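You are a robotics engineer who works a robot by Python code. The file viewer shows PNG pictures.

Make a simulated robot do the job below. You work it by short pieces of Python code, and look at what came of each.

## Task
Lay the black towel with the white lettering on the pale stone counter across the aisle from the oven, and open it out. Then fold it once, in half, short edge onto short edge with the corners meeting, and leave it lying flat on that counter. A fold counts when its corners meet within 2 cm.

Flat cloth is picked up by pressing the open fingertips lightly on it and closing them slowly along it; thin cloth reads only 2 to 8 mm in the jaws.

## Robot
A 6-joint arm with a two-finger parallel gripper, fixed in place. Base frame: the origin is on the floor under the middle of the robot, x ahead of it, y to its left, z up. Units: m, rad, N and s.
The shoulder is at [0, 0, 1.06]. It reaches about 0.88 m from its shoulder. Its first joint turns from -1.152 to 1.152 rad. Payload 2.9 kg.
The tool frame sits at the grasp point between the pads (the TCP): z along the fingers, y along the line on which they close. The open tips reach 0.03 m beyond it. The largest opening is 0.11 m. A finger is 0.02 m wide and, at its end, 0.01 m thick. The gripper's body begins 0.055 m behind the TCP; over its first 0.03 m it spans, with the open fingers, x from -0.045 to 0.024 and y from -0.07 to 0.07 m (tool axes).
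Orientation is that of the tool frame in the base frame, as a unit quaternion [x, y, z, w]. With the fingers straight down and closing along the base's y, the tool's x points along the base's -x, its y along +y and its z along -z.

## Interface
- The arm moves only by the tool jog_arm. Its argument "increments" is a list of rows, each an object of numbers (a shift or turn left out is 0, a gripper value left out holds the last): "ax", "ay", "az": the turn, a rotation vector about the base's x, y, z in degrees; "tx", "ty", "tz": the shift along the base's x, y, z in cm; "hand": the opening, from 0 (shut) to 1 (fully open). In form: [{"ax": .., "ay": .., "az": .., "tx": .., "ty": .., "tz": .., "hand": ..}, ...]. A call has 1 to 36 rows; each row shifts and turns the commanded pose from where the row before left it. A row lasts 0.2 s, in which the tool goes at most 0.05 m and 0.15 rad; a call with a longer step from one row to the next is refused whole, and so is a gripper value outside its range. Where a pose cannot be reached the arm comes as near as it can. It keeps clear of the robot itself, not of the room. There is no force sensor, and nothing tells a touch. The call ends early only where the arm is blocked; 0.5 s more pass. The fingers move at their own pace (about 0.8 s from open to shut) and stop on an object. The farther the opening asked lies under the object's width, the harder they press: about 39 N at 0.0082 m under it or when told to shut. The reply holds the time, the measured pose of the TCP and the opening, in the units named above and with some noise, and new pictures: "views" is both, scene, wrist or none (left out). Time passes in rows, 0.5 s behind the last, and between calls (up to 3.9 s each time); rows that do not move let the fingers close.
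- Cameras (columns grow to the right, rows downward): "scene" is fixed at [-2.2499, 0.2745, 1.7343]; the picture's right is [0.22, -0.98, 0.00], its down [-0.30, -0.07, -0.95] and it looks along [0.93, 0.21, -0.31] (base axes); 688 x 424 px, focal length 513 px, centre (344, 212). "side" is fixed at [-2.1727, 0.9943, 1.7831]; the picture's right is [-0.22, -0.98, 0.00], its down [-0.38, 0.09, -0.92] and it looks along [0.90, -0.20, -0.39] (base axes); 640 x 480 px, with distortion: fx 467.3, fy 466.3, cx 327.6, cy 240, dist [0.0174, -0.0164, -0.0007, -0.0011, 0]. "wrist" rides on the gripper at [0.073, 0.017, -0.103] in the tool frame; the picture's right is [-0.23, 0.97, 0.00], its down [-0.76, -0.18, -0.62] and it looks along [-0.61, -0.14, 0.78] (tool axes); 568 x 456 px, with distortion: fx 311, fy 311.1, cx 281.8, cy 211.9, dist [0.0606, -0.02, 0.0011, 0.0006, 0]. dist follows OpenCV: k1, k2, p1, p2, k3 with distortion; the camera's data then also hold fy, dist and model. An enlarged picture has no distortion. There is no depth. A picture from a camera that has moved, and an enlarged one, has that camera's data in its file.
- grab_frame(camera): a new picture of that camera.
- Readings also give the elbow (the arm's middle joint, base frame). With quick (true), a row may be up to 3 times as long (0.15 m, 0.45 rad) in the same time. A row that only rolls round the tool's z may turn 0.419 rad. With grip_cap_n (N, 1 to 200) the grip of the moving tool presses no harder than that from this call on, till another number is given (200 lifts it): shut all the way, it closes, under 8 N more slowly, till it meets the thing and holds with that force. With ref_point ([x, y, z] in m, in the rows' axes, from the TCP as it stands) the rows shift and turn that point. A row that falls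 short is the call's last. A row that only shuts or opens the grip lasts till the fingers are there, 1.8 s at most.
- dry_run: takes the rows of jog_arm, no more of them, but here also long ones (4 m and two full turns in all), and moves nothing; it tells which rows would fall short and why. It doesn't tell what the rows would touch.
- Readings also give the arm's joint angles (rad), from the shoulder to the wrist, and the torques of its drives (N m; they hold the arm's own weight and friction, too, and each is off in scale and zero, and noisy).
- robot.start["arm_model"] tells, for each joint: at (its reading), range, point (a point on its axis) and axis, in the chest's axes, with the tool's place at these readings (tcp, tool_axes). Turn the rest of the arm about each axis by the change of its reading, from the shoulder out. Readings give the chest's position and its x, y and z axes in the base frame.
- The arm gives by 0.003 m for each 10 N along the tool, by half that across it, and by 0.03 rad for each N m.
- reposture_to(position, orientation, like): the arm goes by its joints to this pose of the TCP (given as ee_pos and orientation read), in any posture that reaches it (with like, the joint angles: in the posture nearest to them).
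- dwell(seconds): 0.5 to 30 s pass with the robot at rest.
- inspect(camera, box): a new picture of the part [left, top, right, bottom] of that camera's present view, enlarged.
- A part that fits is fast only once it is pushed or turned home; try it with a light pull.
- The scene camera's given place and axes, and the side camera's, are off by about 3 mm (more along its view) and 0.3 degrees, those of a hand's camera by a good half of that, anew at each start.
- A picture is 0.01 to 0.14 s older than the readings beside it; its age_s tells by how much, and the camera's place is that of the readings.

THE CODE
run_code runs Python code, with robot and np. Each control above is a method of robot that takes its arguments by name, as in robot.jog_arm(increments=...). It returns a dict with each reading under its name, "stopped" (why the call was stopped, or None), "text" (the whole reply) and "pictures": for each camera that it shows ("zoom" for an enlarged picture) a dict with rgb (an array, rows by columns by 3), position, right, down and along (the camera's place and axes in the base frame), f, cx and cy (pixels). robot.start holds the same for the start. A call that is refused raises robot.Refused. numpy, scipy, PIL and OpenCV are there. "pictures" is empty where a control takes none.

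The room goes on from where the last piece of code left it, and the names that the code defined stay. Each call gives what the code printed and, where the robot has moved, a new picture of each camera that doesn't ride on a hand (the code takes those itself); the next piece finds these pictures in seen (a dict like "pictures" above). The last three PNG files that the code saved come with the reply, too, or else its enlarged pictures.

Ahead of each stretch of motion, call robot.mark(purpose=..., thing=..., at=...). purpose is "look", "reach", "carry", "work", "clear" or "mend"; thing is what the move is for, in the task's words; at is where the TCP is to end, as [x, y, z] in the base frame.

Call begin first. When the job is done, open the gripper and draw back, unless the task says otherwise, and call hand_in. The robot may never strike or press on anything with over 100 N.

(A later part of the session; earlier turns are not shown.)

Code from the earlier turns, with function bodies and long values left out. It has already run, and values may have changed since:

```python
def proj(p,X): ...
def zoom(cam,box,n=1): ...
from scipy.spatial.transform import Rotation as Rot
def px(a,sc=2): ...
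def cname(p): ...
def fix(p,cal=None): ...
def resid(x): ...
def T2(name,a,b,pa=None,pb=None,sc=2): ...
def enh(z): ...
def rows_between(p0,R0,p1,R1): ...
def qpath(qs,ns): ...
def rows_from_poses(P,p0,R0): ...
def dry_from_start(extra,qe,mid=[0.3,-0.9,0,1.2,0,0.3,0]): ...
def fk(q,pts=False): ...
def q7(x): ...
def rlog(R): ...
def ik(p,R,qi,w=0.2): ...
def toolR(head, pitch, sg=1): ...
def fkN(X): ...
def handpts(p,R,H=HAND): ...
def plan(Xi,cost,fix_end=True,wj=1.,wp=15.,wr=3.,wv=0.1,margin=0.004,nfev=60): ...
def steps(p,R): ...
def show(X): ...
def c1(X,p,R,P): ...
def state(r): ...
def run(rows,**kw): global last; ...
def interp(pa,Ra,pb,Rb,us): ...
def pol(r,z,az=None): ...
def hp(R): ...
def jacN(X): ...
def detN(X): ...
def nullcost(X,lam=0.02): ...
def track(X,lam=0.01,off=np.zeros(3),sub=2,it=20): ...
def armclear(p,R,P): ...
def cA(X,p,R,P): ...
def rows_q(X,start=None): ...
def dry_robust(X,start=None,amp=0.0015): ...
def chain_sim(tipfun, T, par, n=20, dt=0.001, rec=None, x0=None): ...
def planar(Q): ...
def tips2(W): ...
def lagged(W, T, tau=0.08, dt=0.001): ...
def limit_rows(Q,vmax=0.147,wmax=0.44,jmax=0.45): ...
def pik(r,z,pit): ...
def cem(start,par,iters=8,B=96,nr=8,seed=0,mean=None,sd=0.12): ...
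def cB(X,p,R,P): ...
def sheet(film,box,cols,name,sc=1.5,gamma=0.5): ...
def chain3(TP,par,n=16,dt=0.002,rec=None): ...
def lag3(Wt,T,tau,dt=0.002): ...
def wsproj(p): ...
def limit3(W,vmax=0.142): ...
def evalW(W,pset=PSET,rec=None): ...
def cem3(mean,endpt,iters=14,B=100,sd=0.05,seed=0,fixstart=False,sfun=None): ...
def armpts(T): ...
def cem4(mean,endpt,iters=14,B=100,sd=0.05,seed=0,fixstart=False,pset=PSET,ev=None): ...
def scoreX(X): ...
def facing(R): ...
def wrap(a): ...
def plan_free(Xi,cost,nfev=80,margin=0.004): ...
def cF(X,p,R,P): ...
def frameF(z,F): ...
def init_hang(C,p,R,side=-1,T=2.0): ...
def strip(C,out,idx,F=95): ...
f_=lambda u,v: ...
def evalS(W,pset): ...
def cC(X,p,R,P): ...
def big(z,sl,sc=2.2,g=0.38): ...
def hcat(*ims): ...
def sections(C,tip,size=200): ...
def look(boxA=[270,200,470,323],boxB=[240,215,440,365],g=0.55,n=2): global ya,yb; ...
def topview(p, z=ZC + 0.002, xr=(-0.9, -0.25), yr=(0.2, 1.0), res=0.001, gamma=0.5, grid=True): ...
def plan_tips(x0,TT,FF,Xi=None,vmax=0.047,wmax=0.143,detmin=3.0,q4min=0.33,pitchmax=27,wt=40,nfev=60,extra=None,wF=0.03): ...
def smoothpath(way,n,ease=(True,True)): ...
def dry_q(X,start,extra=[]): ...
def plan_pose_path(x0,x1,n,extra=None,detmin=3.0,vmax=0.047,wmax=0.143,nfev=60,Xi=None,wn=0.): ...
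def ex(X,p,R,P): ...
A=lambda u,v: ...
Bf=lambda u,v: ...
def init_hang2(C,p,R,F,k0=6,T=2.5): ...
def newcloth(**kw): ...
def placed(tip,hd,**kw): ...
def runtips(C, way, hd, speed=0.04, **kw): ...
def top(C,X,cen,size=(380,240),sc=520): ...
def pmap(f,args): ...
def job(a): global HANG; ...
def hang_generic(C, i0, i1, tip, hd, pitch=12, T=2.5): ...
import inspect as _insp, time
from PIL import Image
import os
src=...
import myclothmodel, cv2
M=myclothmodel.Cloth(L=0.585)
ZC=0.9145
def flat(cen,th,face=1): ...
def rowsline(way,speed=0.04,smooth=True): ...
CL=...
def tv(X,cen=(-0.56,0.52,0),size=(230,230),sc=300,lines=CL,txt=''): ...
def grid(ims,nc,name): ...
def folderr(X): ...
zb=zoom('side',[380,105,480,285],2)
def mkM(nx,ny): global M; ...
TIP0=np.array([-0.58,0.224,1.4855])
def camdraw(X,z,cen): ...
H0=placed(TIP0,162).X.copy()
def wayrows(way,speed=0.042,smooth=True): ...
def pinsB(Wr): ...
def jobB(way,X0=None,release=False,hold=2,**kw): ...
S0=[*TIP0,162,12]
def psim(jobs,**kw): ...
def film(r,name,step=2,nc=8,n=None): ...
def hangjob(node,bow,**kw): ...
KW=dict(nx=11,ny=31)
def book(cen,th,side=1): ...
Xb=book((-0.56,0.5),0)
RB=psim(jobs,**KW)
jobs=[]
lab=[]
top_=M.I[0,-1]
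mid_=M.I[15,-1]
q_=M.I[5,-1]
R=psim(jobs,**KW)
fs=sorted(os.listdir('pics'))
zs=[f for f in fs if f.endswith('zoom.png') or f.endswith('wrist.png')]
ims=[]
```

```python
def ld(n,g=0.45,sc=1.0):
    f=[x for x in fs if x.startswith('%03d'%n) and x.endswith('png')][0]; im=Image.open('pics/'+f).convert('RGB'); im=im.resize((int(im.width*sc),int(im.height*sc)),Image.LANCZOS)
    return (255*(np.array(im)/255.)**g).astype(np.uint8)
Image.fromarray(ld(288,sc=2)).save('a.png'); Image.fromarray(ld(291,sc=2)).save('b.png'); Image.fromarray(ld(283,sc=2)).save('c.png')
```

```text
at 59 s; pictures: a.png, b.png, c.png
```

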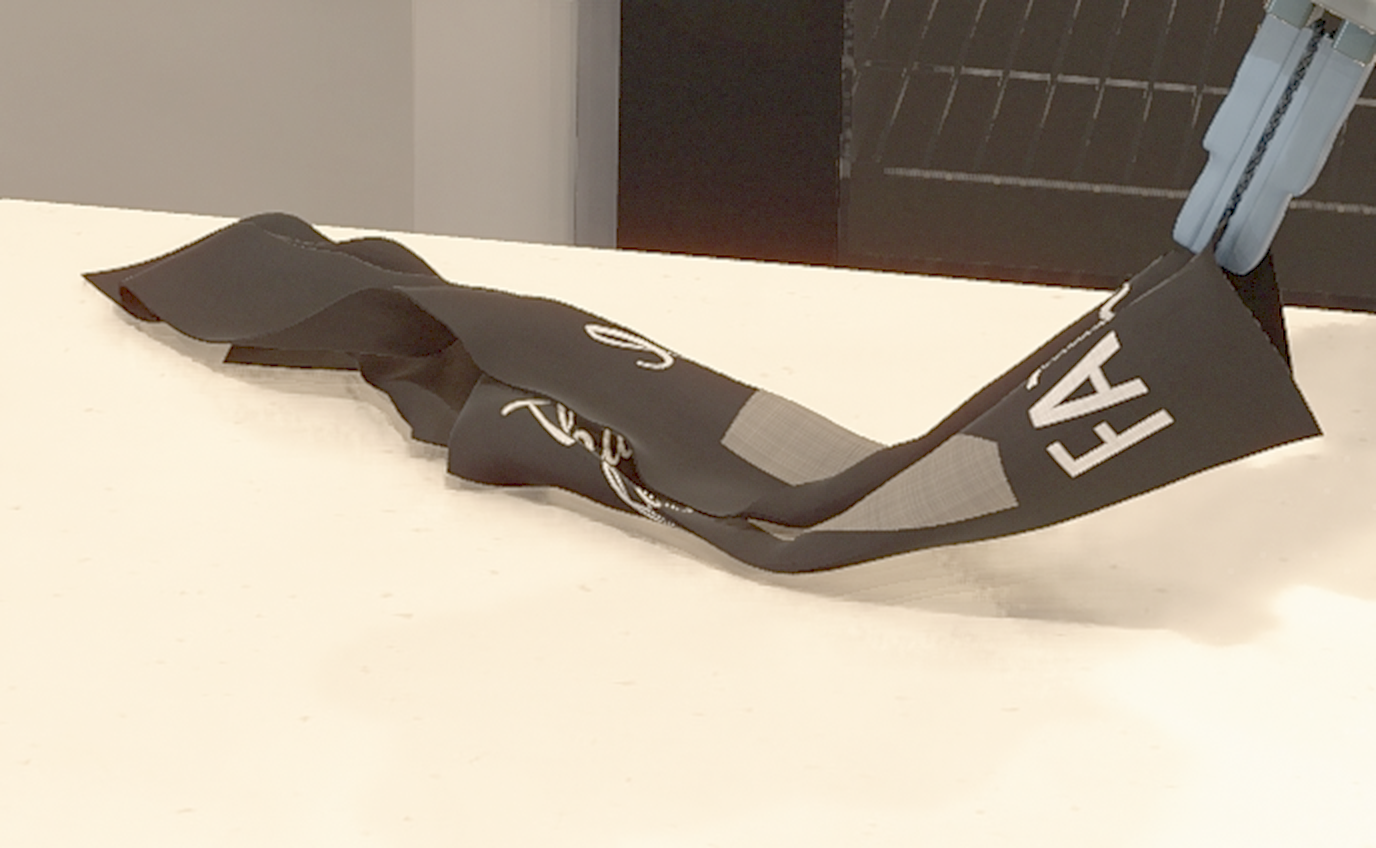

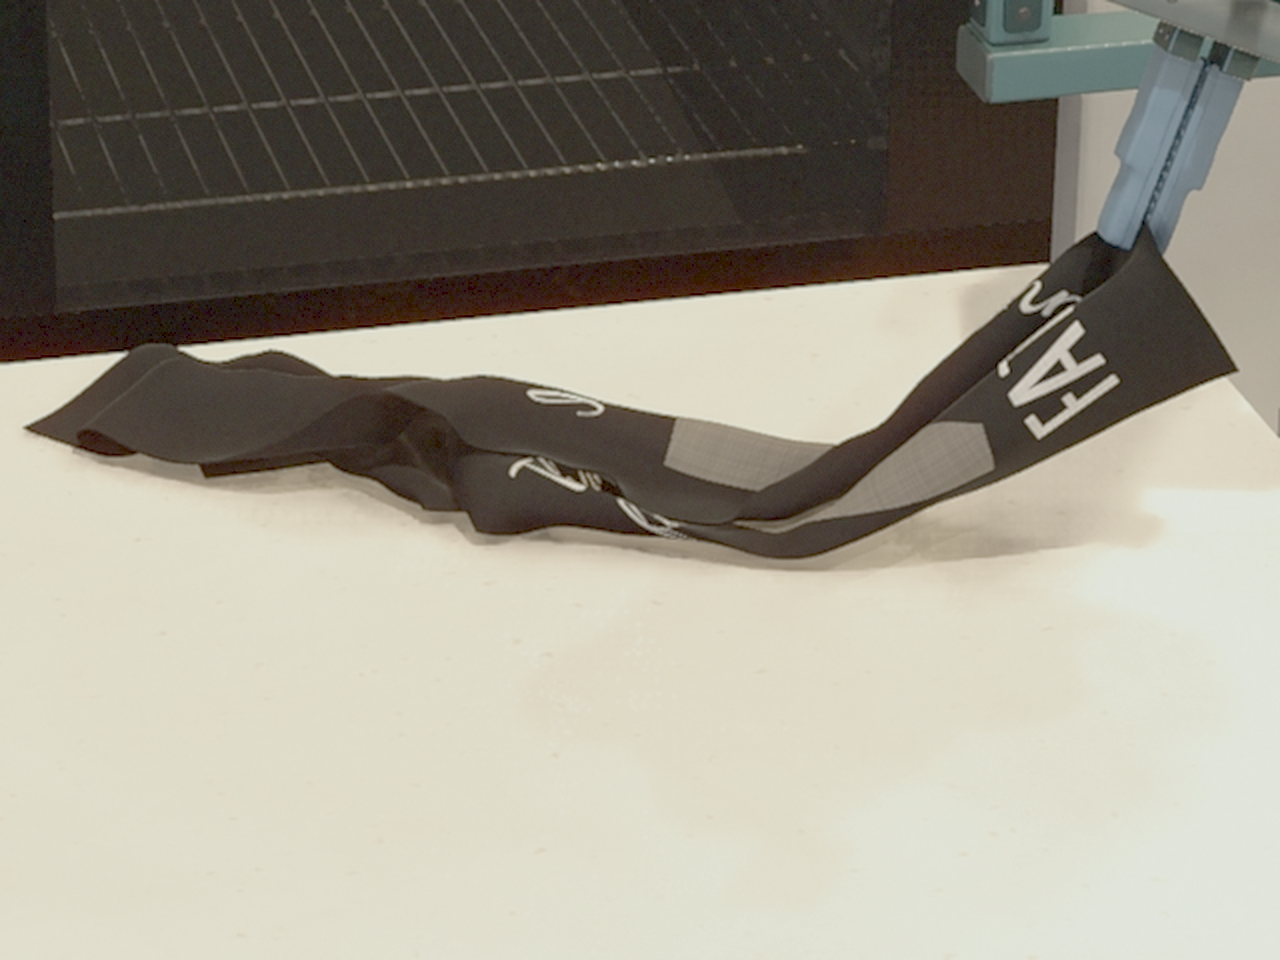

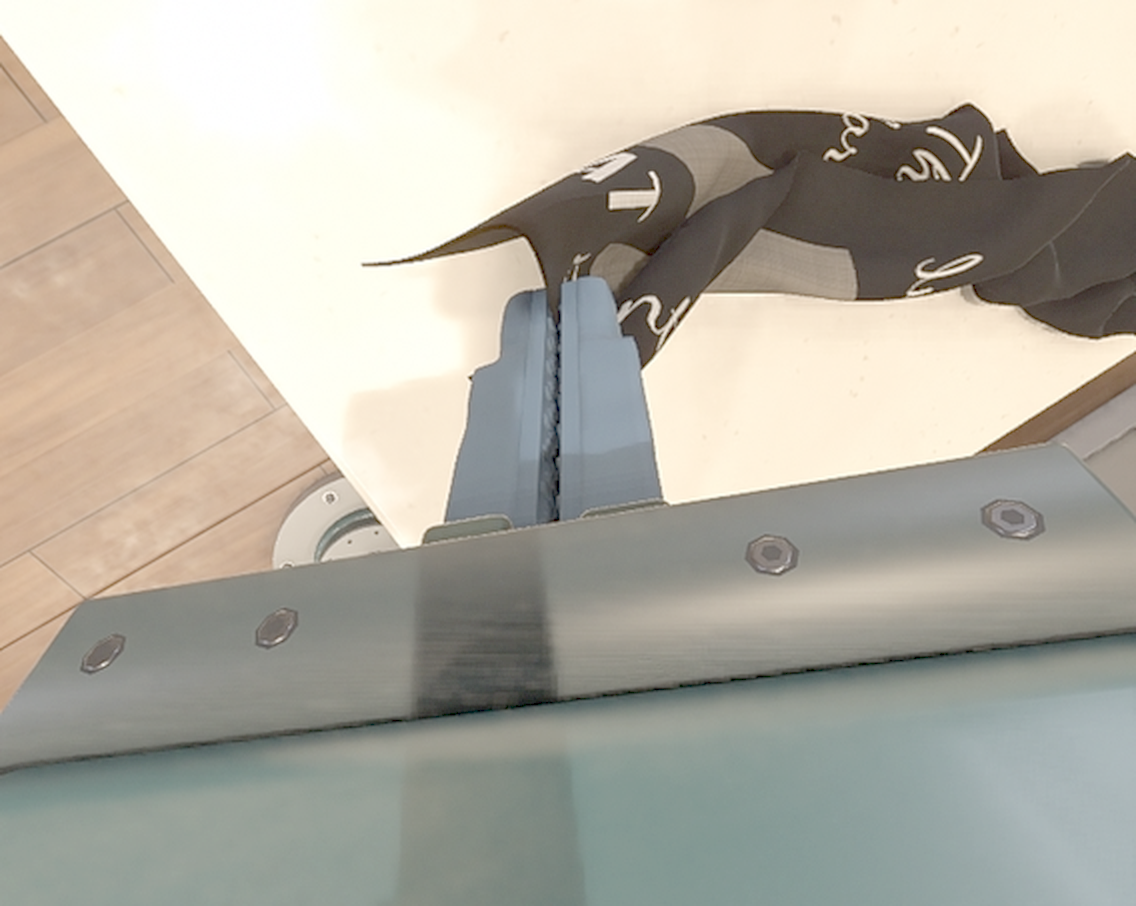

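```python
s2=src.replace("rr=f4(0.012)","rr=f4(0.018)")
s2=s2.replace("""Y=X+f4(0.006)*V;F0=np.stack([KB@Y[a] for a in range(3)])*(-cb3*im)-f4(c)*V;""",
"""Y=X+f4(0.006)*V;F0=np.stack([KB@Y[a] for a in range(3)])
            for o,hh_,mk in ((1,hx,mkx),(nx,hy,f4(1))):
                d=Y[:,2*o:]+Y[:,:-2*o]-2*Y[:,o:-o];q=np.minimum(dot(d,d)*f4(0.25/hh_**2),f4(0.97));sq=np.sqrt(q)+f4(1e-6)
                d*=(np.arcsin(sq)/(sq*np.sqrt(1-q))-1)*(nl*f4(9.81/hh_**4))*mk;F0[:,2*o:]+=d;F0[:,:-2*o]+=d;F0[:,o:-o]-=2*d
            F0=F0*(-cb3*im)-f4(c)*V;""")
s2=s2.replace("    muN=np.tile","    nl=g('nl',1);mkx=((ii[1:-1]>0)&(ii[1:-1]<nx-1)).astype(f4)[:,None]\n    muN=np.tile")
ns={}; exec(s2,ns); sim=ns['sim']; src2=s2
jobs=[dict(X0=Xb,pin=[0],K=Xb[None,[0]].repeat(2,0),rel=0,extra=2,inf=1,cb=cb,shear=0.12) for cb in (0.010,0.013,0.016,0.019)]
RB=psim(jobs,**KW)
for r in RB: print(M.cover(r[-1]), (r[-1][M.I[15]][:,1:]-[0.5,ZC]).round(3).tolist())
jobs=[];lab=[]
for k,cb in ((0,0.010),(1,0.013),(2,0.016)):
    X0=RB[k][-1]
    for nm,node,way in (('turn corner',top_,[(0,0,0),(0,-0.05,0.06),(0,-0.13,0.06),(0,-0.19,0.01)]),
                        ('turn corner diag',top_,[(0,0,0),(-0.03,-0.05,0.06),(-0.03,-0.14,0.06),(0.02,-0.22,0.01)]),
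                        ('turn mid',mid_,[(0,0,0),(0,-0.05,0.06),(0,-0.13,0.06),(0,-0.19,0.01)]),
                        ('turn quarter',q_,[(0,0,0),(0,-0.05,0.06),(0,-0.13,0.06),(0,-0.19,0.01)]),
                        ('unroll corner',top_,[(0,0,0),(0.02,0.1,0.02),(0.06,0.22,0.02)]),
                        ('unroll mid',mid_,[(0,0,0),(0,0.1,0.02),(0,0.22,0.02)])):
        K=rowsline(X0[node]+np.array(way),0.03); K=np.r_[K,K[-1:],K[-1:]]
        jobs.append(dict(X0=X0,pin=[node],K=K[:,None],rel=len(K),extra=1.6,inf=1,shear=0.12,cb=cb)); lab.append(f'{cb} {nm}')
R=psim(jobs,**KW)
grid([tv(r[-1],lines=(),size=(220,170),sc=290,txt=l+' %.2f'%M.cover(r[-1])) for r,l in zip(R,lab)],6,'b.png')
```

```text
0.4993282985985041 [[0.088, 0.002], [0.07, 0.002], [0.051, 0.002], [0.032, 0.002], [0.013, 0.002], [-0.005, 0.002], [0.013, 0.004], [0.032, 0.004], [0.051, 0.004], [0.069, 0.004], [0.088, 0.004]]
0.4991467576791809 [[0.088, 0.002], [0.07, 0.002], [0.051, 0.002], [0.032, 0.002], [0.013, 0.002], [-0.005, 0.002], [0.013, 0.004], [0.032, 0.004], [0.051, 0.004], [0.069, 0.004], [0.088, 0.004]]
0.4946717740178636 [[0.088, 0.002], [0.07, 0.002], [0.051, 0.002], [0.032, 0.002], [0.014, 0.002], [-0.004, 0.002], [0.013, 0.004], [0.032, 0.004], [0.051, 0.004], [0.069, 0.004], [0.088, 0.004]]
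0.49483516084525453 [[0.088, 0.002], [0.07, 0.002], [0.051, 0.002], [0.032, 0.002], [0.014, 0.002], [-0.004, 0.002], [0.013, 0.004], [0.032, 0.004], [0.051, 0.004], [0.069, 0.004], [0.088, 0.004]]
at 59 s; pictures: b.png
```

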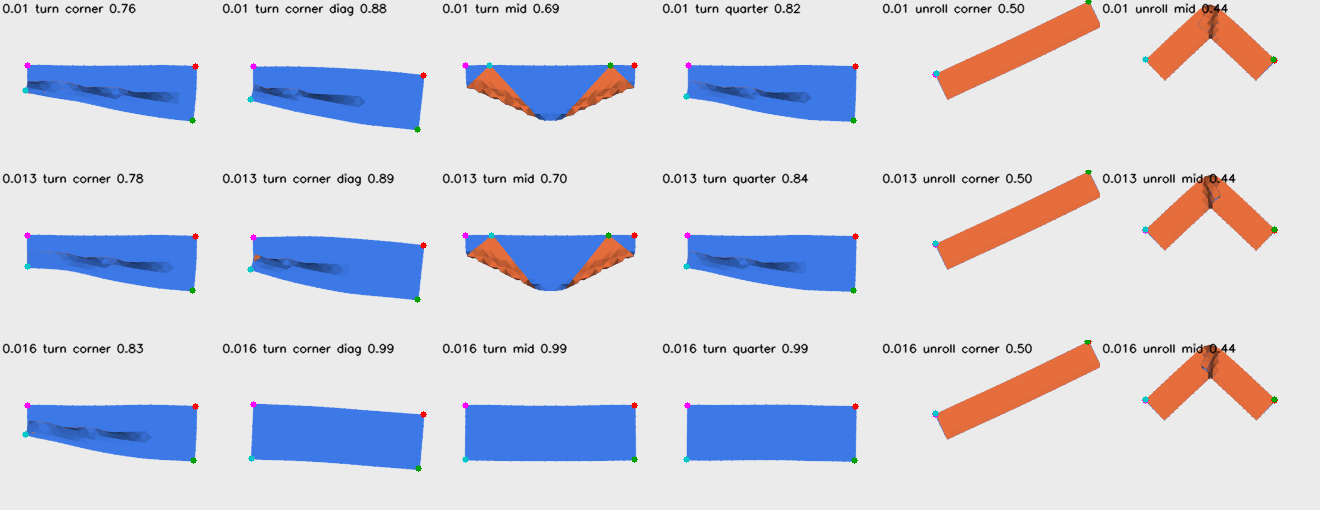

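```python
print('arcsin' in s2)
r=sim([dict(X0=Xb,pin=[0],K=Xb[None,[0]].repeat(2,0),rel=0,extra=0.1,inf=1,cb=cb,shear=0.12) for cb in (0.016,0.025)],rec=0.02,**KW)
for rr_ in r:
  for X in rr_[:12]: print(((X[M.I[15]][3:9,1:]-[0.5,ZC])*1000).round(0).astype(int).tolist())
  print()
```

```text
True
[[32, 2], [14, 2], [0, 10], [14, 20], [32, 19], [51, 19]]
[[32, 2], [14, 2], [-2, 11], [14, 20], [32, 18], [51, 17]]
[[32, 2], [14, 2], [-3, 9], [13, 18], [32, 15], [50, 12]]
[[32, 2], [14, 2], [-4, 6], [13, 13], [31, 8], [49, 5]]
[[32, 2], [14, 2], [-5, 2], [12, 5], [31, 5], [50, 4]]
[[32, 2], [14, 2], [-5, 2], [13, 5], [31, 5], [50, 4]]
[[32, 2], [14, 2], [-5, 2], [13, 5], [31, 4], [50, 4]]
[[32, 2], [14, 2], [-5, 2], [13, 4], [31, 4], [50, 4]]
[[32, 2], [14, 2], [-5, 2], [13, 4], [31, 4], [50, 4]]
[[32, 2], [14, 2], [-5, 2], [13, 4], [31, 4], [50, 4]]
[[32, 2], [14, 2], [-5, 2], [13, 4], [31, 4], [50, 4]]
[[32, 2], [14, 2], [-5, 2], [13, 4], [31, 4], [50, 4]]

[[32, 2], [14, 2], [0, 10], [14, 20], [32, 20], [51, 19]]
[[32, 2], [14, 2], [-1, 11], [14, 21], [32, 20], [51, 18]]
[[32, 2], [14, 2], [-1, 11], [13, 21], [32, 19], [50, 15]]
[[32, 2], [14, 2], [-1, 11], [13, 21], [32, 17], [49, 10]]
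[[32, 2], [14, 2], [-1, 10], [14, 19], [31, 13], [48, 5]]
[[32, 2], [14, 2], [-2, 8], [13, 15], [30, 9], [48, 4]]
[[32, 2], [14, 2], [-3, 4], [12, 11], [30, 7], [48, 4]]
[[32, 2], [14, 2], [-4, 2], [12, 7], [30, 5], [48, 4]]
[[32, 2], [14, 2], [-4, 2], [12, 5], [31, 4], [49, 4]]
[[32, 2], [14, 2], [-3, 2], [13, 4], [31, 4], [50, 4]]
[[32, 2], [14, 2], [-3, 2], [13, 4], [32, 4], [50, 4]]
[[32, 2], [14, 2], [-3, 2], [13, 4], [32, 4], [50, 4]]
at 59 s; pictures: none, as the robot has not moved
```

```python
s2=src.replace("rr=f4(0.012)","rr=f4(0.018)")
s2=s2.replace("""Y=X+f4(0.006)*V;F0=np.stack([KB@Y[a] for a in range(3)])*(-cb3*im)-f4(c)*V;""",
"""Y=X+f4(0.004)*V;F0=np.stack([KT@Y[a] for a in range(3)])
            for o,hh_,mk in ((1,hx,mkx),(nx,hy,f4(1))):
                d=Y[:,o:]-Y[:,:-o];d/=np.sqrt(dot(d,d))+f4(1e-9);t1=d[:,:-o];t2=d[:,o:];cs=np.clip(dot(t1,t2),f4(-0.9995),f4(0.99999))
                q=(1+nl*(np.arccos(cs)/np.sqrt(1-cs*cs)-1))*f4(9.81/hh_**3)*mk;fc=(t1-cs*t2)*q;fa=(cs*t1-t2)*q
                F0[:,2*o:]-=fc;F0[:,:-2*o]-=fa;F0[:,o:-o]+=fa+fc
            F0=F0*(-cb3*im)-f4(c)*V;""")
s2=s2.replace("    muN=np.tile","""    nl=g('nl',1);mkx=((ii[1:-1]>0)&(ii[1:-1]<nx-1)).astype(f4)[:,None];Ii=M.I;ids=[Ii[:-1,:-1],Ii[1:,1:],Ii[:-1,1:],Ii[1:,:-1]];nq=ids[0].size
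    Cq=sp.csr_matrix((np.repeat([1.,1,-1,-1],nq),(np.tile(np.arange(nq),4),np.concatenate([x.ravel() for x in ids]))),shape=(nq,N))/hx/hy;KT=(9.81*2*Cq.T@Cq).tocsr().astype(f4)
    muN=np.tile""")
ns={}; exec(s2,ns); sim=ns['sim']; src2=s2
jobs=[dict(X0=Xb,pin=[0],K=Xb[None,[0]].repeat(2,0),rel=0,extra=2,inf=1,cb=cb,shear=0.12) for cb in (0.010,0.013,0.016,0.019)]
RB=psim(jobs,**KW)
for r in RB: print(M.cover(r[-1]), (r[-1][M.I[15]][:,1:]-[0.5,ZC]).round(3).tolist())
jobs=[];lab=[]
for k,cb in ((0,0.010),(1,0.013),(2,0.016)):
    X0=RB[k][-1]
    for nm,node,way in (('turn corner',top_,[(0,0,0),(0,-0.05,0.06),(0,-0.13,0.06),(0,-0.19,0.01)]),
                        ('turn corner diag',top_,[(0,0,0),(-0.03,-0.05,0.06),(-0.03,-0.14,0.06),(0.02,-0.22,0.01)]),
                        ('turn mid',mid_,[(0,0,0),(0,-0.05,0.06),(0,-0.13,0.06),(0,-0.19,0.01)]),
                        ('turn quarter',q_,[(0,0,0),(0,-0.05,0.06),(0,-0.13,0.06),(0,-0.19,0.01)]),
                        ('unroll corner',top_,[(0,0,0),(0.02,0.1,0.02),(0.06,0.22,0.02)]),
                        ('unroll mid',mid_,[(0,0,0),(0,0.1,0.02),(0,0.22,0.02)])):
        K=rowsline(X0[node]+np.array(way),0.03); K=np.r_[K,K[-1:],K[-1:]]
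        jobs.append(dict(X0=X0,pin=[node],K=K[:,None],rel=len(K),extra=1.6,inf=1,shear=0.12,cb=cb)); lab.append(f'{cb} {nm}')
R=psim(jobs,**KW)
grid([tv(r[-1],lines=(),size=(220,170),sc=290,txt=l+' %.2f'%M.cover(r[-1])) for r,l in zip(R,lab)],6,'b.png')
# hangs under the new bending law
jobs=[jobB([S0,[S0[0],S0[1]-0.06,S0[2],162,12]],cb=cb,extra=4) for cb in (0.010,0.013,0.016,0.019)]
RH=psim(jobs,**KW); ims=[]
for r in RH: ims+=[camdraw(r[-1],zb,TIP0-[0,0.06,0.3]),M.draw(r[-1],(1,0,0),(0,0,1),TIP0-[0,0,0.3],600,(120,420))]
Image.fromarray(np.hstack(ims)).save('a.png')
```

```text
0.4992466051848087 [[0.088, 0.002], [0.07, 0.002], [0.051, 0.002], [0.032, 0.002], [0.013, 0.002], [-0.005, 0.002], [0.013, 0.004], [0.032, 0.004], [0.051, 0.004], [0.069, 0.004], [0.088, 0.004]]
0.4992466051848087 [[0.088, 0.002], [0.07, 0.002], [0.051, 0.002], [0.032, 0.002], [0.013, 0.002], [-0.005, 0.002], [0.013, 0.004], [0.032, 0.004], [0.051, 0.004], [0.069, 0.004], [0.088, 0.004]]
0.4993282985985041 [[0.088, 0.002], [0.07, 0.002], [0.051, 0.002], [0.032, 0.002], [0.014, 0.002], [-0.005, 0.002], [0.012, 0.008], [0.031, 0.005], [0.05, 0.004], [0.068, 0.004], [0.087, 0.004]]
0.4993736838283349 [[0.088, 0.002], [0.07, 0.002], [0.051, 0.002], [0.032, 0.002], [0.013, 0.002], [-0.005, 0.002], [0.01, 0.012], [0.028, 0.007], [0.047, 0.004], [0.065, 0.004], [0.084, 0.004]]
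at 59 s; pictures: b.png, a.png
```

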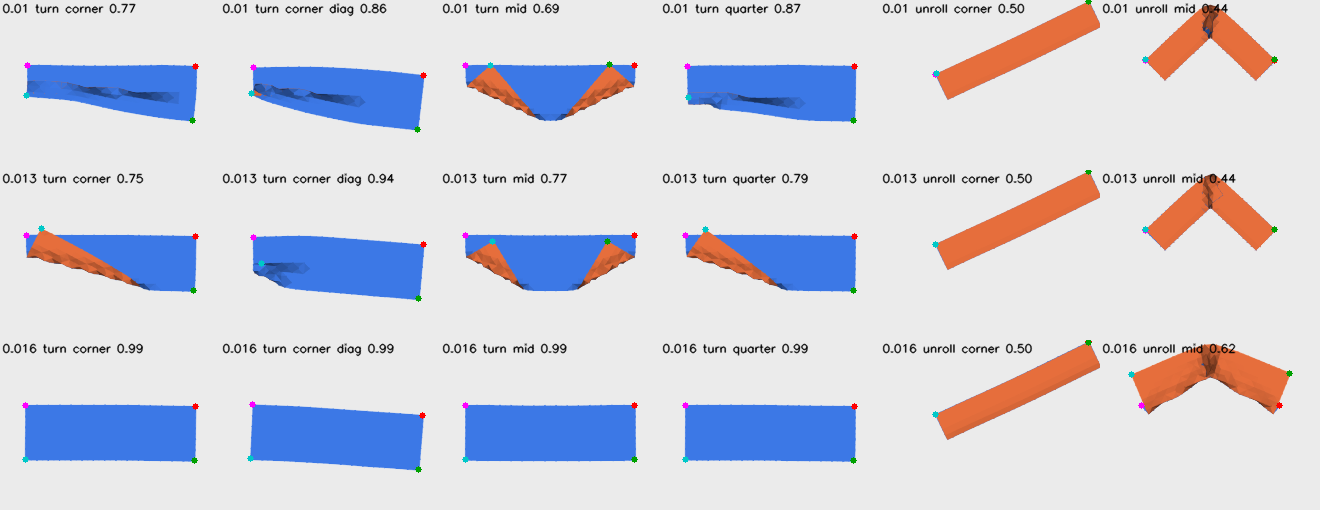

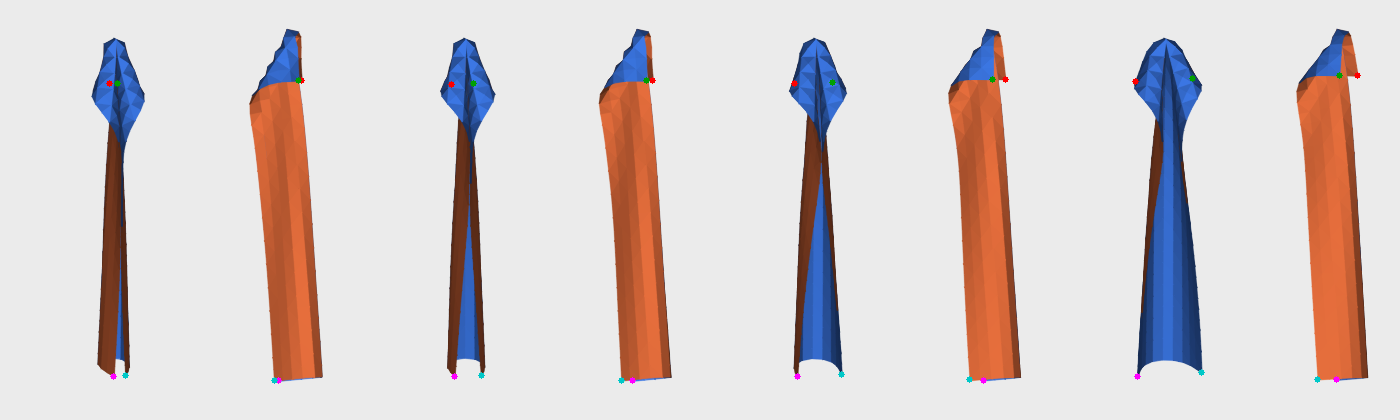

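```python
s3=src2.replace("    muN=np.tile","""    tb=[b for b,j in enumerate(jobs) if 'tw' in j]
    if tb:
        t0=np.array([jobs[b]['tw'][0]*B+b for b in tb]);t1_=np.array([jobs[b]['tw'][1]*B+b for b in tb]);trel=np.array([jobs[b].get('rel',1e9)*rowdt for b in tb])
        NN=np.stack([np.concatenate([jobs[b]['Nn'],np.repeat(jobs[b]['Nn'][-1:],nr-len(jobs[b]['Nn']),0)]) for b in tb],-1)
    muN=np.tile""")
s3=s3.replace("        X+=f4(dt)*V","""        if tb:
            tq=max(t-0.6,0);r=int(tq);nv=NN[r]+(tq-r)*(NN[r+1]-NN[r]);e=(0.1*dot(Xf[:,t0]-Xf[:,t1_],nv)/dt+0.5*dot(Vf[:,t0]-Vf[:,t1_],nv))*(trel>s*dt);e=np.clip(e,-0.3,0.3)*0.5*nv
            Vf[:,t0]-=e;Vf[:,t1_]+=e
        X+=f4(dt)*V""")
ns={}; exec(s3,ns); sim=ns['sim']; src3=s3
def Rtool(h,p,roll): return toolR(h,p,1)@Rot.from_euler('z',roll,degrees=True).as_matrix()
def jobT(T,Rs,X0,piv=45,release=False,hold=2,**kw):
    """T tip positions per row, Rs tool frames per row"""
    T=np.array(list(T)+[T[-1]]*hold); Rs=np.array(list(Rs)+[Rs[-1]]*hold); c=M.nx//2
    d=Rs@np.array([np.sin(np.radians(piv)),0,np.cos(np.radians(piv))]); o=T-0.008*Rs[:,:,2]
    j=dict(X0=X0,pin=[M.I[0,c],M.I[1,c]],K=np.stack([o-0.006*d,o+(M.hy-0.006)*d],1),tw=(M.I[0,c-1],M.I[0,c+1]),Nn=Rs[:,:,1],shear=0.12,extra=1.4 if release else 0.4,T=T); j.update(kw)
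    if release: j['rel']=len(T)
    return j
def jobW(way,X0,speed=0.042,**kw):
    Wr=wayrows(way,speed); return jobT(Wr[:,:3],[Rtool(*w[3:]) for w in Wr],X0,**kw)
def hemface(X):
    h=X[M.I[-1]]; d=(h[0]+h[-1])/2-h[M.nx//2]; return round(float(np.degrees(np.arctan2(d[1],d[0]))%360)),round(float(np.linalg.norm(h[0]-h[-1])),3)
S0=[*TIP0,115,12,0]
jobs=[];lab=[]
for cb in (0.014,0.017,0.02):
  for roll in (0,-45,-85,60):
    jobs.append(jobW([S0,[-0.60,0.17,1.47,150,12,roll/2],[-0.65,0.15,1.45,185,12,roll]],H0,cb=cb,extra=4)); lab.append((cb,roll))
RH=psim(jobs,**KW); ims=[]
for r,l in zip(RH,lab):
    print(l,hemface(r[-1]),hemface(r[-3]),hemface(r[-6])); c=np.array([-0.65,0.15,1.17])
    ims.append(np.hstack([M.draw(r[-1],(0,-1,0),(0,0,1),c,500,(115,330)),M.draw(r[-1],(1,0,0),(0,0,1),c,500,(115,330))]))
grid(ims,4,'a.png')
```

```text
(0.014, 0) (223, 0.053) (224, 0.053) (225, 0.053)
(0.014, -45) (215, 0.054) (216, 0.055) (219, 0.051)
(0.014, -85) (187, 0.06) (187, 0.058) (188, 0.063)
(0.014, 60) (234, 0.056) (234, 0.056) (235, 0.057)
(0.017, 0) (228, 0.087) (227, 0.087) (225, 0.085)
(0.017, -45) (208, 0.094) (209, 0.094) (210, 0.091)
(0.017, -85) (187, 0.101) (187, 0.097) (188, 0.102)
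(0.017, 60) (262, 0.088) (262, 0.088) (265, 0.088)
(0.02, 0) (225, 0.124) (224, 0.126) (222, 0.122)
(0.02, -45) (206, 0.135) (206, 0.136) (206, 0.13)
(0.02, -85) (188, 0.143) (189, 0.14) (189, 0.147)
(0.02, 60) (277, 0.125) (279, 0.125) (283, 0.124)
at 59 s; pictures: a.png
```

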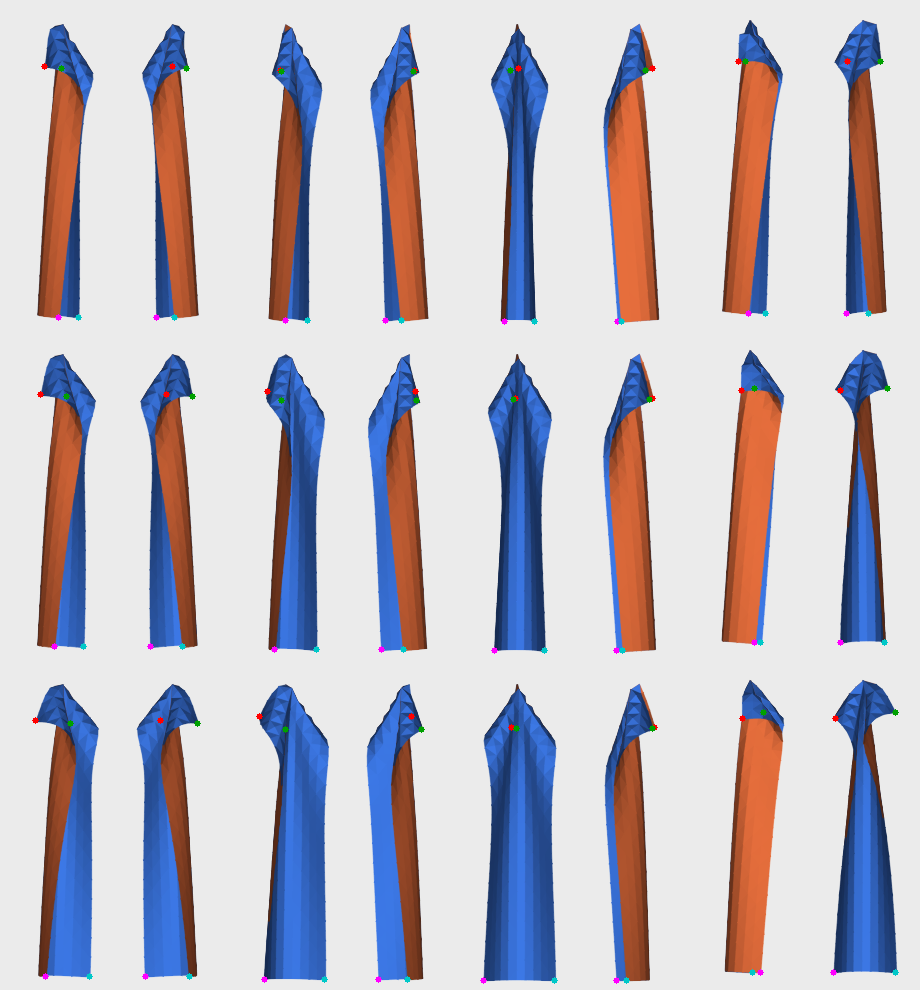

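```python
def rotz(X,a,c): return (X-c)@Rot.from_euler('z',a,degrees=True).as_matrix().T+c
HG={cb:RH[4*i][-1].astype(float) for i,cb in enumerate((0.014,0.017,0.02))}   # tip (-0.65,0.15,1.45), heading 185, roll 0
TH=np.array([-0.65,0.15,1.45]); print([ (TH[2]-h[:,2].min()).round(3) for h in HG.values()])
def hangat(cb,tip,hd): return rotz(HG[cb],hd-185,TH)-TH+np.array(tip)
jobs=[];lab=[]
for cb in (0.014,0.017):
  for mis in (0,15,30,60,90,120,150,165,180):
    # travel along +y; opening faces 270+mis
    hd=270+mis-42; p=np.array([-0.6,0.2,1.51])
    way=[[*p,hd,12,0],[-0.6,0.28,1.47,hd,12,0],[-0.6,0.45,1.35,hd,12,0],[-0.6,0.65,1.17,hd,0,0],[-0.6,0.82,1.02,hd,-30,0]]
    jobs.append(jobW(way,hangat(cb,p,hd),cb=cb,inf=1,release=True)); lab.append(f'top {cb} m{mis}')
for cb in (0.014,0.017):
  for mis in (-45,-35,-25,-15,-7,0,10,20,30):
    hd=270+mis-42; p=np.array([-0.6,0.17,1.39])
    way=[[*p,hd,12,0],[-0.6,0.32,1.39,hd,12,0],[-0.6,0.48,1.36,hd,12,0],[-0.6,0.68,1.2,hd,0,0],[-0.6,0.85,1.02,hd,-30,0]]
    jobs.append(jobW(way,hangat(cb,p,hd),cb=cb,release=True)); lab.append(f'edge {cb} m{mis}')
t=time.time(); R=psim(jobs,**KW); print(time.time()-t)
grid([tv(r[-1],cen=(-0.6,0.56,0),lines=CL[:1],size=(150,230),sc=290,txt=l+' %.2f'%M.cover(r[-1])) for r,l in zip(R,lab)],9,'b.png')
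```

```text
[np.float64(0.585), np.float64(0.584), np.float64(0.582)]
34.273621797561646
at 59 s; pictures: b.png
```

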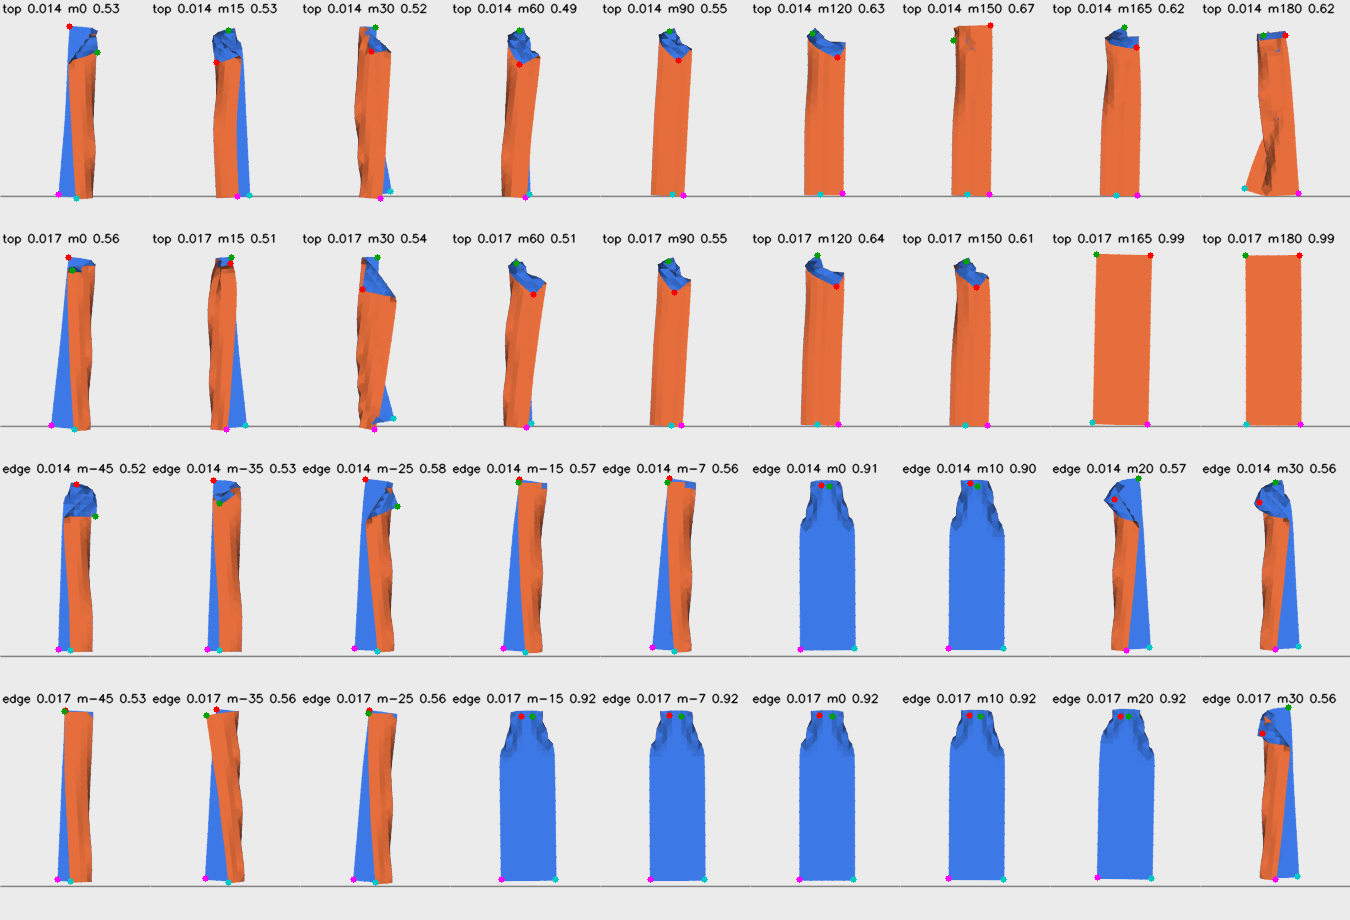

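```python
jobs=[];lab=[]
def plough(off=0,hd0=108,z=1.40,turn=True):
    n=np.array([np.cos(np.radians(hd0+42+90)),np.sin(np.radians(hd0+42+90))])*off
    d=np.array([np.cos(np.radians(hd0+42)),np.sin(np.radians(hd0+42))]); c=np.array([-0.339,0.286])+n
    w=[[*(c-0.10*d),z,hd0,12,0],[*(c+0.03*d),z,hd0,12,0],[*(c+[-0.09,0.11]),z,hd0,10,0],[-0.46,0.55,z-0.02,112,10,0],[-0.45,0.70,z-0.02,120,15,0]]
    if turn: w+=[[-0.52,0.66,z-0.02,130,15,0],[-0.66,0.53,1.27,142,5,0],[-0.82,0.36,1.03,156,-30,0]]
    return w
for cb in (0.012,0.014,0.017):
  for hd0,off,z in ((93,0,1.40),(108,0,1.40),(120,0,1.40),(108,0.015,1.40),(108,-0.015,1.40),(108,0,1.33),(108,0,1.45)):
    way=plough(off,hd0,z); 
    for w_ in way[3:6]: w_[2]=1.38
    jobs.append(jobW(way,hangat(max(cb,0.014),way[0][:3],hd0),cb=cb,release=True)); lab.append(f'{cb} h{hd0} o{off} {z}')
t=time.time(); R=psim(jobs,**KW); print(time.time()-t)
grid([tv(r[-1],cen=(-0.6,0.5,0),size=(195,200),sc=270,txt=l+' %.2f'%M.cover(r[-1])) for r,l in zip(R,lab)],7,'a.png')
film(R[8],'b.png',2)
```

```text
44.52054834365845
at 59 s; pictures: a.png, b.png
```

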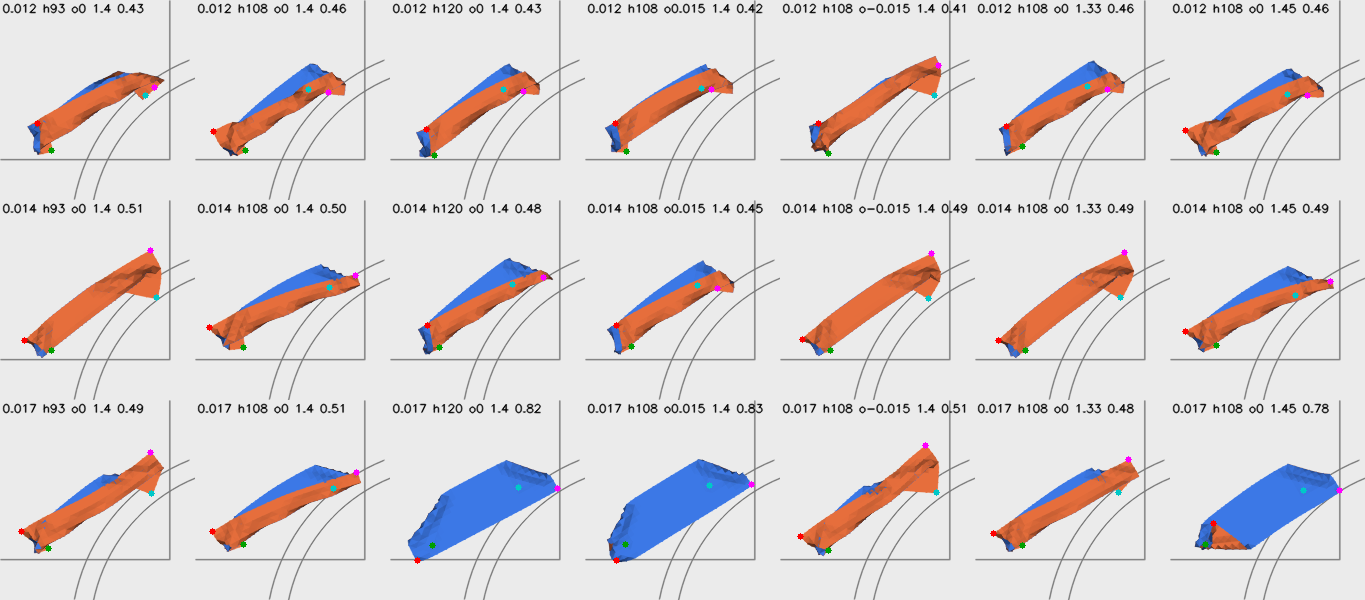

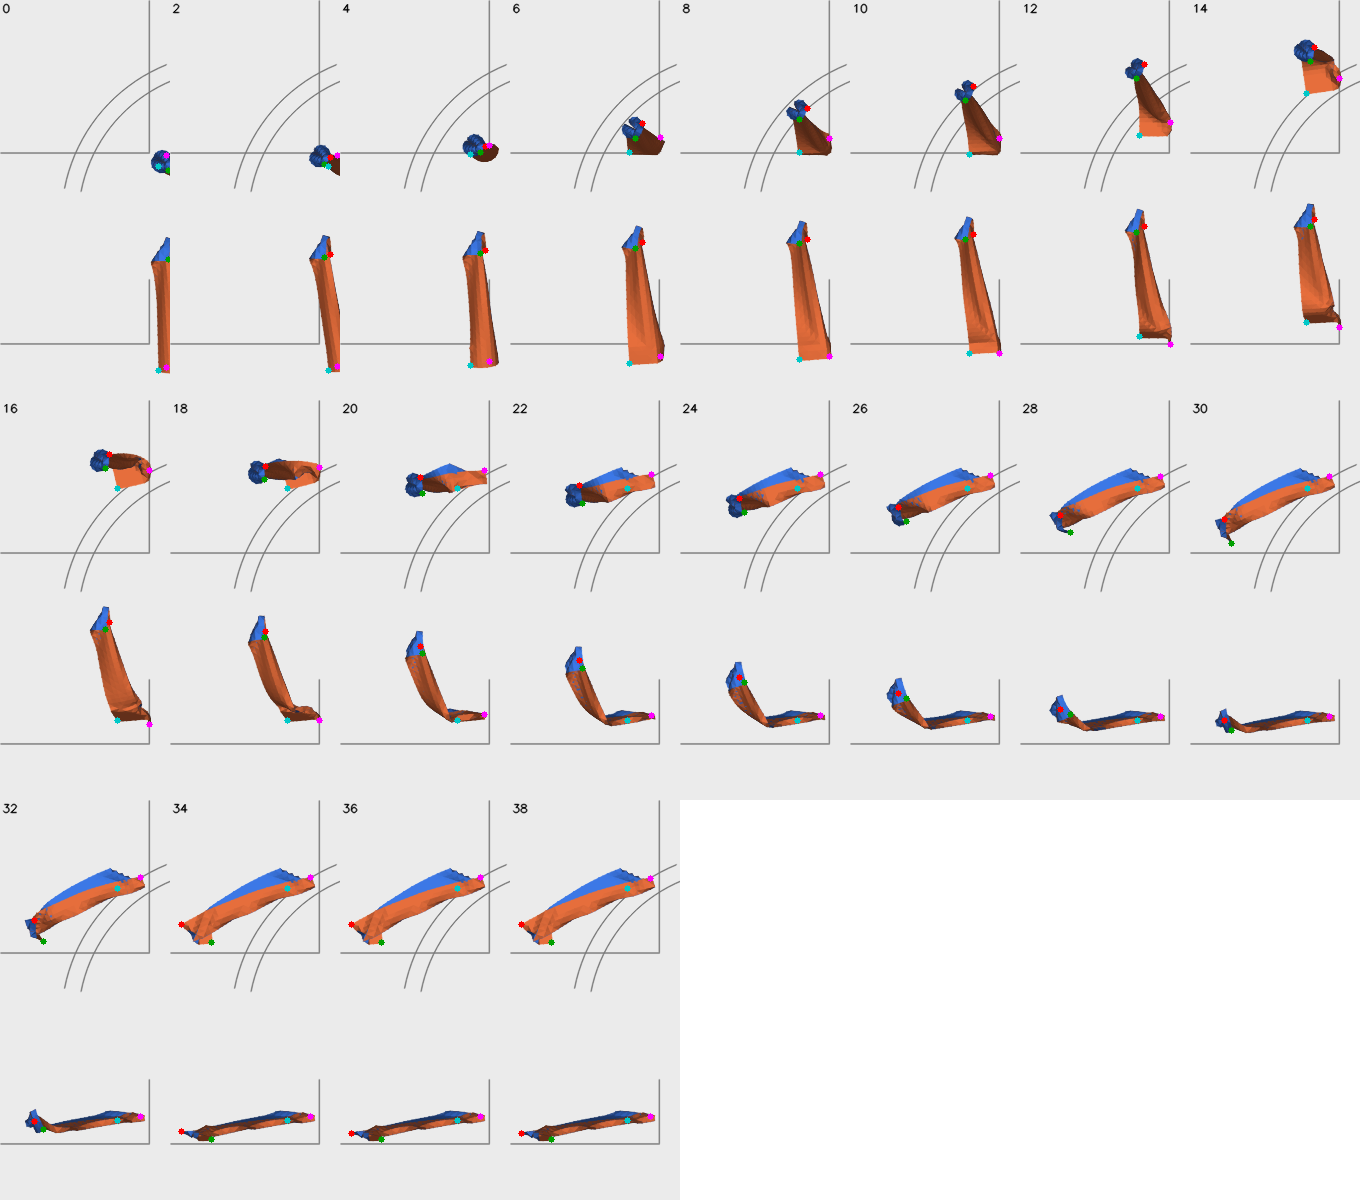

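```python
jobs=[];lab=[]
def weave(kn,cb,mis=0,**kw):
    # travel along +y, opening-first; kn: (forward, left, height)
    hd=90+mis-42; p=np.array([-0.6,0.2,ZC+0.60])
    way=[[*p,hd,12,0]]+[[-0.6-l,0.2+f,ZC+h,hd,12 if h>0.3 else (0 if h>0.15 else -30),0] for f,l,h in kn]
    return jobW(way,hangat(0.014 if cb<0.016 else 0.017,p,hd),cb=cb,inf=1,release=True,**kw)
tail=[(0.45,0,0.26),(0.62,0,0.11)]
P={'straight steep':[(0.04,0,0.54),(0.2,0,0.44)],
   'straight flat':[(0.12,0,0.565),(0.27,0,0.47)],
   'back first':[(-0.04,0,0.565),(0.03,0,0.53),(0.22,0,0.44)],
   'weave8':[(0.03,0.06,0.555),(0.10,0.10,0.51),(0.17,-0.08,0.48),(0.28,-0.06,0.42)],
   'weave14':[(0.03,0.08,0.555),(0.10,0.14,0.51),(0.17,-0.14,0.49),(0.28,-0.10,0.42)],
   'weave14hi':[(0.03,0.08,0.565),(0.08,0.14,0.545),(0.15,-0.14,0.535),(0.26,-0.10,0.45)],
   'one side':[(0.03,-0.08,0.555),(0.10,-0.18,0.52),(0.25,-0.2,0.45)],
   'press':[(0.0,0,0.53),(0.02,0,0.48),(0.22,0,0.42)]}
for cb,mu in ((0.013,0.5),(0.015,0.35),(0.015,0.8),(0.017,0.5)):
    for k,v in P.items(): jobs.append(weave(v+tail,cb,mu=mu,mucc=mu)); lab.append(f'{k}')
t=time.time(); R=psim(jobs,**KW); print(time.time()-t)
grid([tv(r[-1],cen=(-0.57,0.54,0),lines=(),size=(165,220),sc=290,txt=l+' %.2f'%M.cover(r[-1])) for r,l in zip(R,lab)],8,'b.png')
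jobs=[];lab=[]
for pitch in (-50,-20,12,45):
  for roll in (-85,0,90,180):
    jobs.append(jobW([[*TH,185,12,0],[*TH,185,pitch,roll]],HG[0.014],cb=0.015,extra=3.5)); lab.append((pitch,roll))
RH2=psim(jobs,**KW); ims=[]
for r,l in zip(RH2,lab):
    print(l,hemface(r[-1]),hemface(r[-4])); c=TH-[0,0,0.29]
    ims.append(np.hstack([M.draw(r[-1],(0,-1,0),(0,0,1),c,400,(85,260)),M.draw(r[-1],(1,0,0),(0,0,1),c,400,(85,260))]))
grid(ims,8,'a.png')
```

```text
54.300976514816284
Traceback (most recent call last):
  File "code83", line 24, in <module>
    jobs.append(jobW([[*TH,185,12,0],[*TH,185,pitch,roll]],HG[0.014],cb=0.015,extra=3.5)); lab.append((pitch,roll))
                ~~~~^^^^^^^^^^^^^^^^^^^^^^^^^^^^^^^^^^^^^^^^^^^^^^^^^^^^^^^^^^^^^^^^^^^^
  File "code80", line 21, in jobW
    Wr=wayrows(way,speed); return jobT(Wr[:,:3],[Rtool(*w[3:]) for w in Wr],X0,**kw)
  File "code70", line 8, in wayrows
    return PchipInterpolator(s,way)(ss) if smooth else np.stack([np.interp(ss,s,way[:,a]) for a in range(way.shape[1])],1)
           ~~~~~~~~~~~~~~~~~^^^^^^^
ValueError: `x` must be strictly increasing sequence.
at 59 s; pictures: b.png
```

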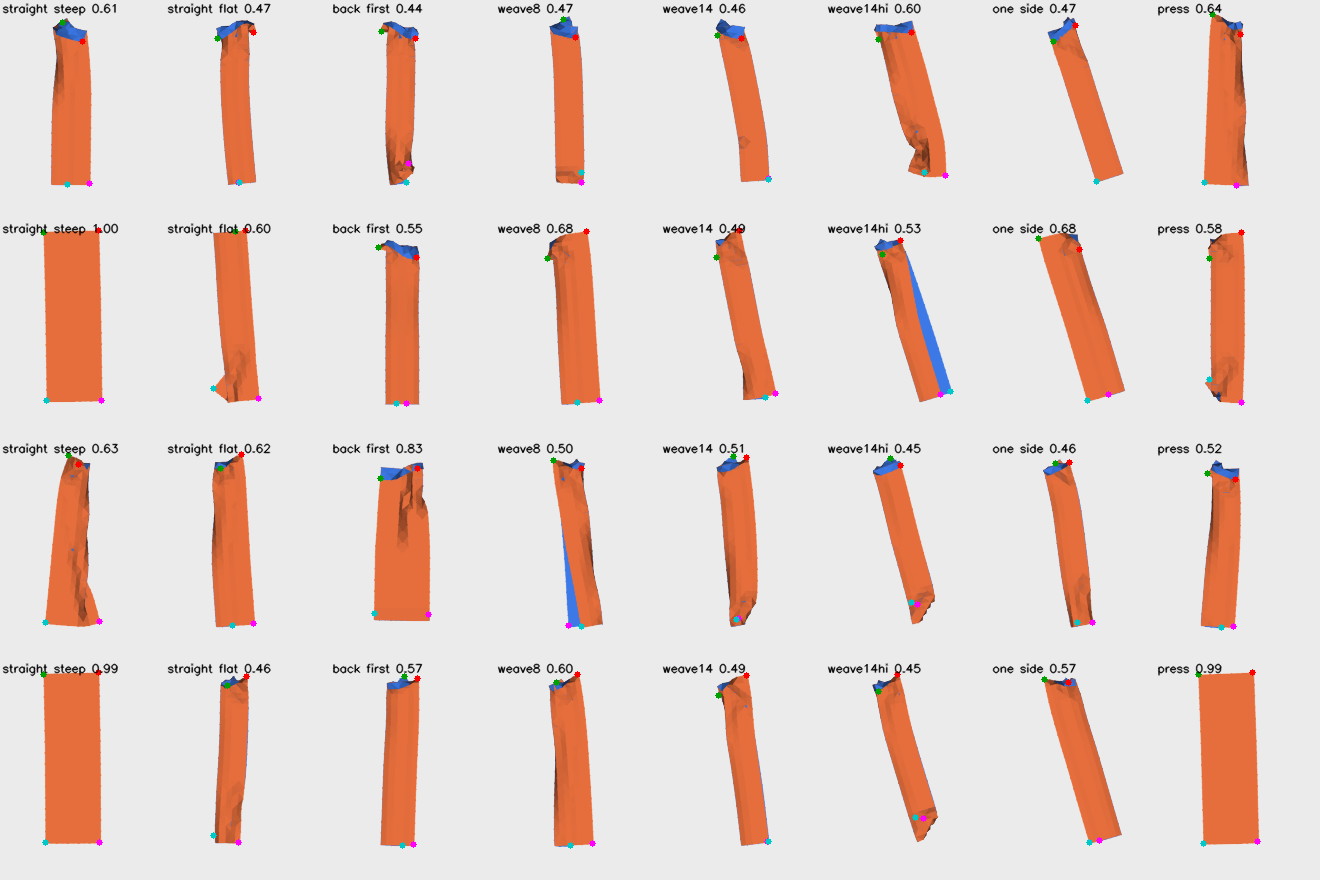

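```python
jobs=[];lab=[]
for pitch in (-60,-25,13,45):
  for roll in (-130,-85,-40,0,90,180):
    jobs.append(jobW([[*TH,185,12,0],[*TH,185,pitch,roll]],HG[0.014],cb=0.0145,extra=3.0)); lab.append((pitch,roll))
RH2=psim(jobs,**KW); ims=[]
for r,l in zip(RH2,lab):
    print(l,hemface(r[-1]),hemface(r[-4])); c=TH-[0,0,0.29]
    ims.append(np.hstack([M.draw(r[-1],(0,-1,0),(0,0,1),c,400,(100,260)),M.draw(r[-1],(1,0,0),(0,0,1),c,400,(100,260))]))
grid(ims,6,'a.png')
```

```text
(-60, -130) (218, 0.063) (219, 0.063)
(-60, -85) (166, 0.063) (168, 0.062)
(-60, -40) (271, 0.08) (271, 0.08)
(-60, 0) (245, 0.069) (245, 0.068)
(-60, 90) (186, 0.058) (186, 0.058)
(-60, 180) (124, 0.069) (125, 0.07)
(-25, -130) (133, 0.079) (131, 0.078)
(-25, -85) (215, 0.086) (215, 0.086)
(-25, -40) (238, 0.073) (238, 0.073)
(-25, 0) (236, 0.059) (236, 0.059)
(-25, 90) (171, 0.058) (171, 0.059)
(-25, 180) (247, 0.058) (251, 0.059)
(13, -130) (157, 0.06) (155, 0.06)
(13, -85) (187, 0.066) (188, 0.066)
(13, -40) (219, 0.059) (219, 0.058)
(13, 0) (222, 0.059) (222, 0.059)
(13, 90) (288, 0.06) (287, 0.06)
(13, 180) (322, 0.065) (323, 0.066)
(45, -130) (157, 0.058) (157, 0.058)
(45, -85) (188, 0.057) (189, 0.057)
(45, -40) (210, 0.057) (211, 0.057)
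(45, 0) (212, 0.061) (212, 0.061)
(45, 90) (259, 0.061) (259, 0.062)
(45, 180) (273, 0.063) (276, 0.06)
at 59 s; pictures: a.png
```

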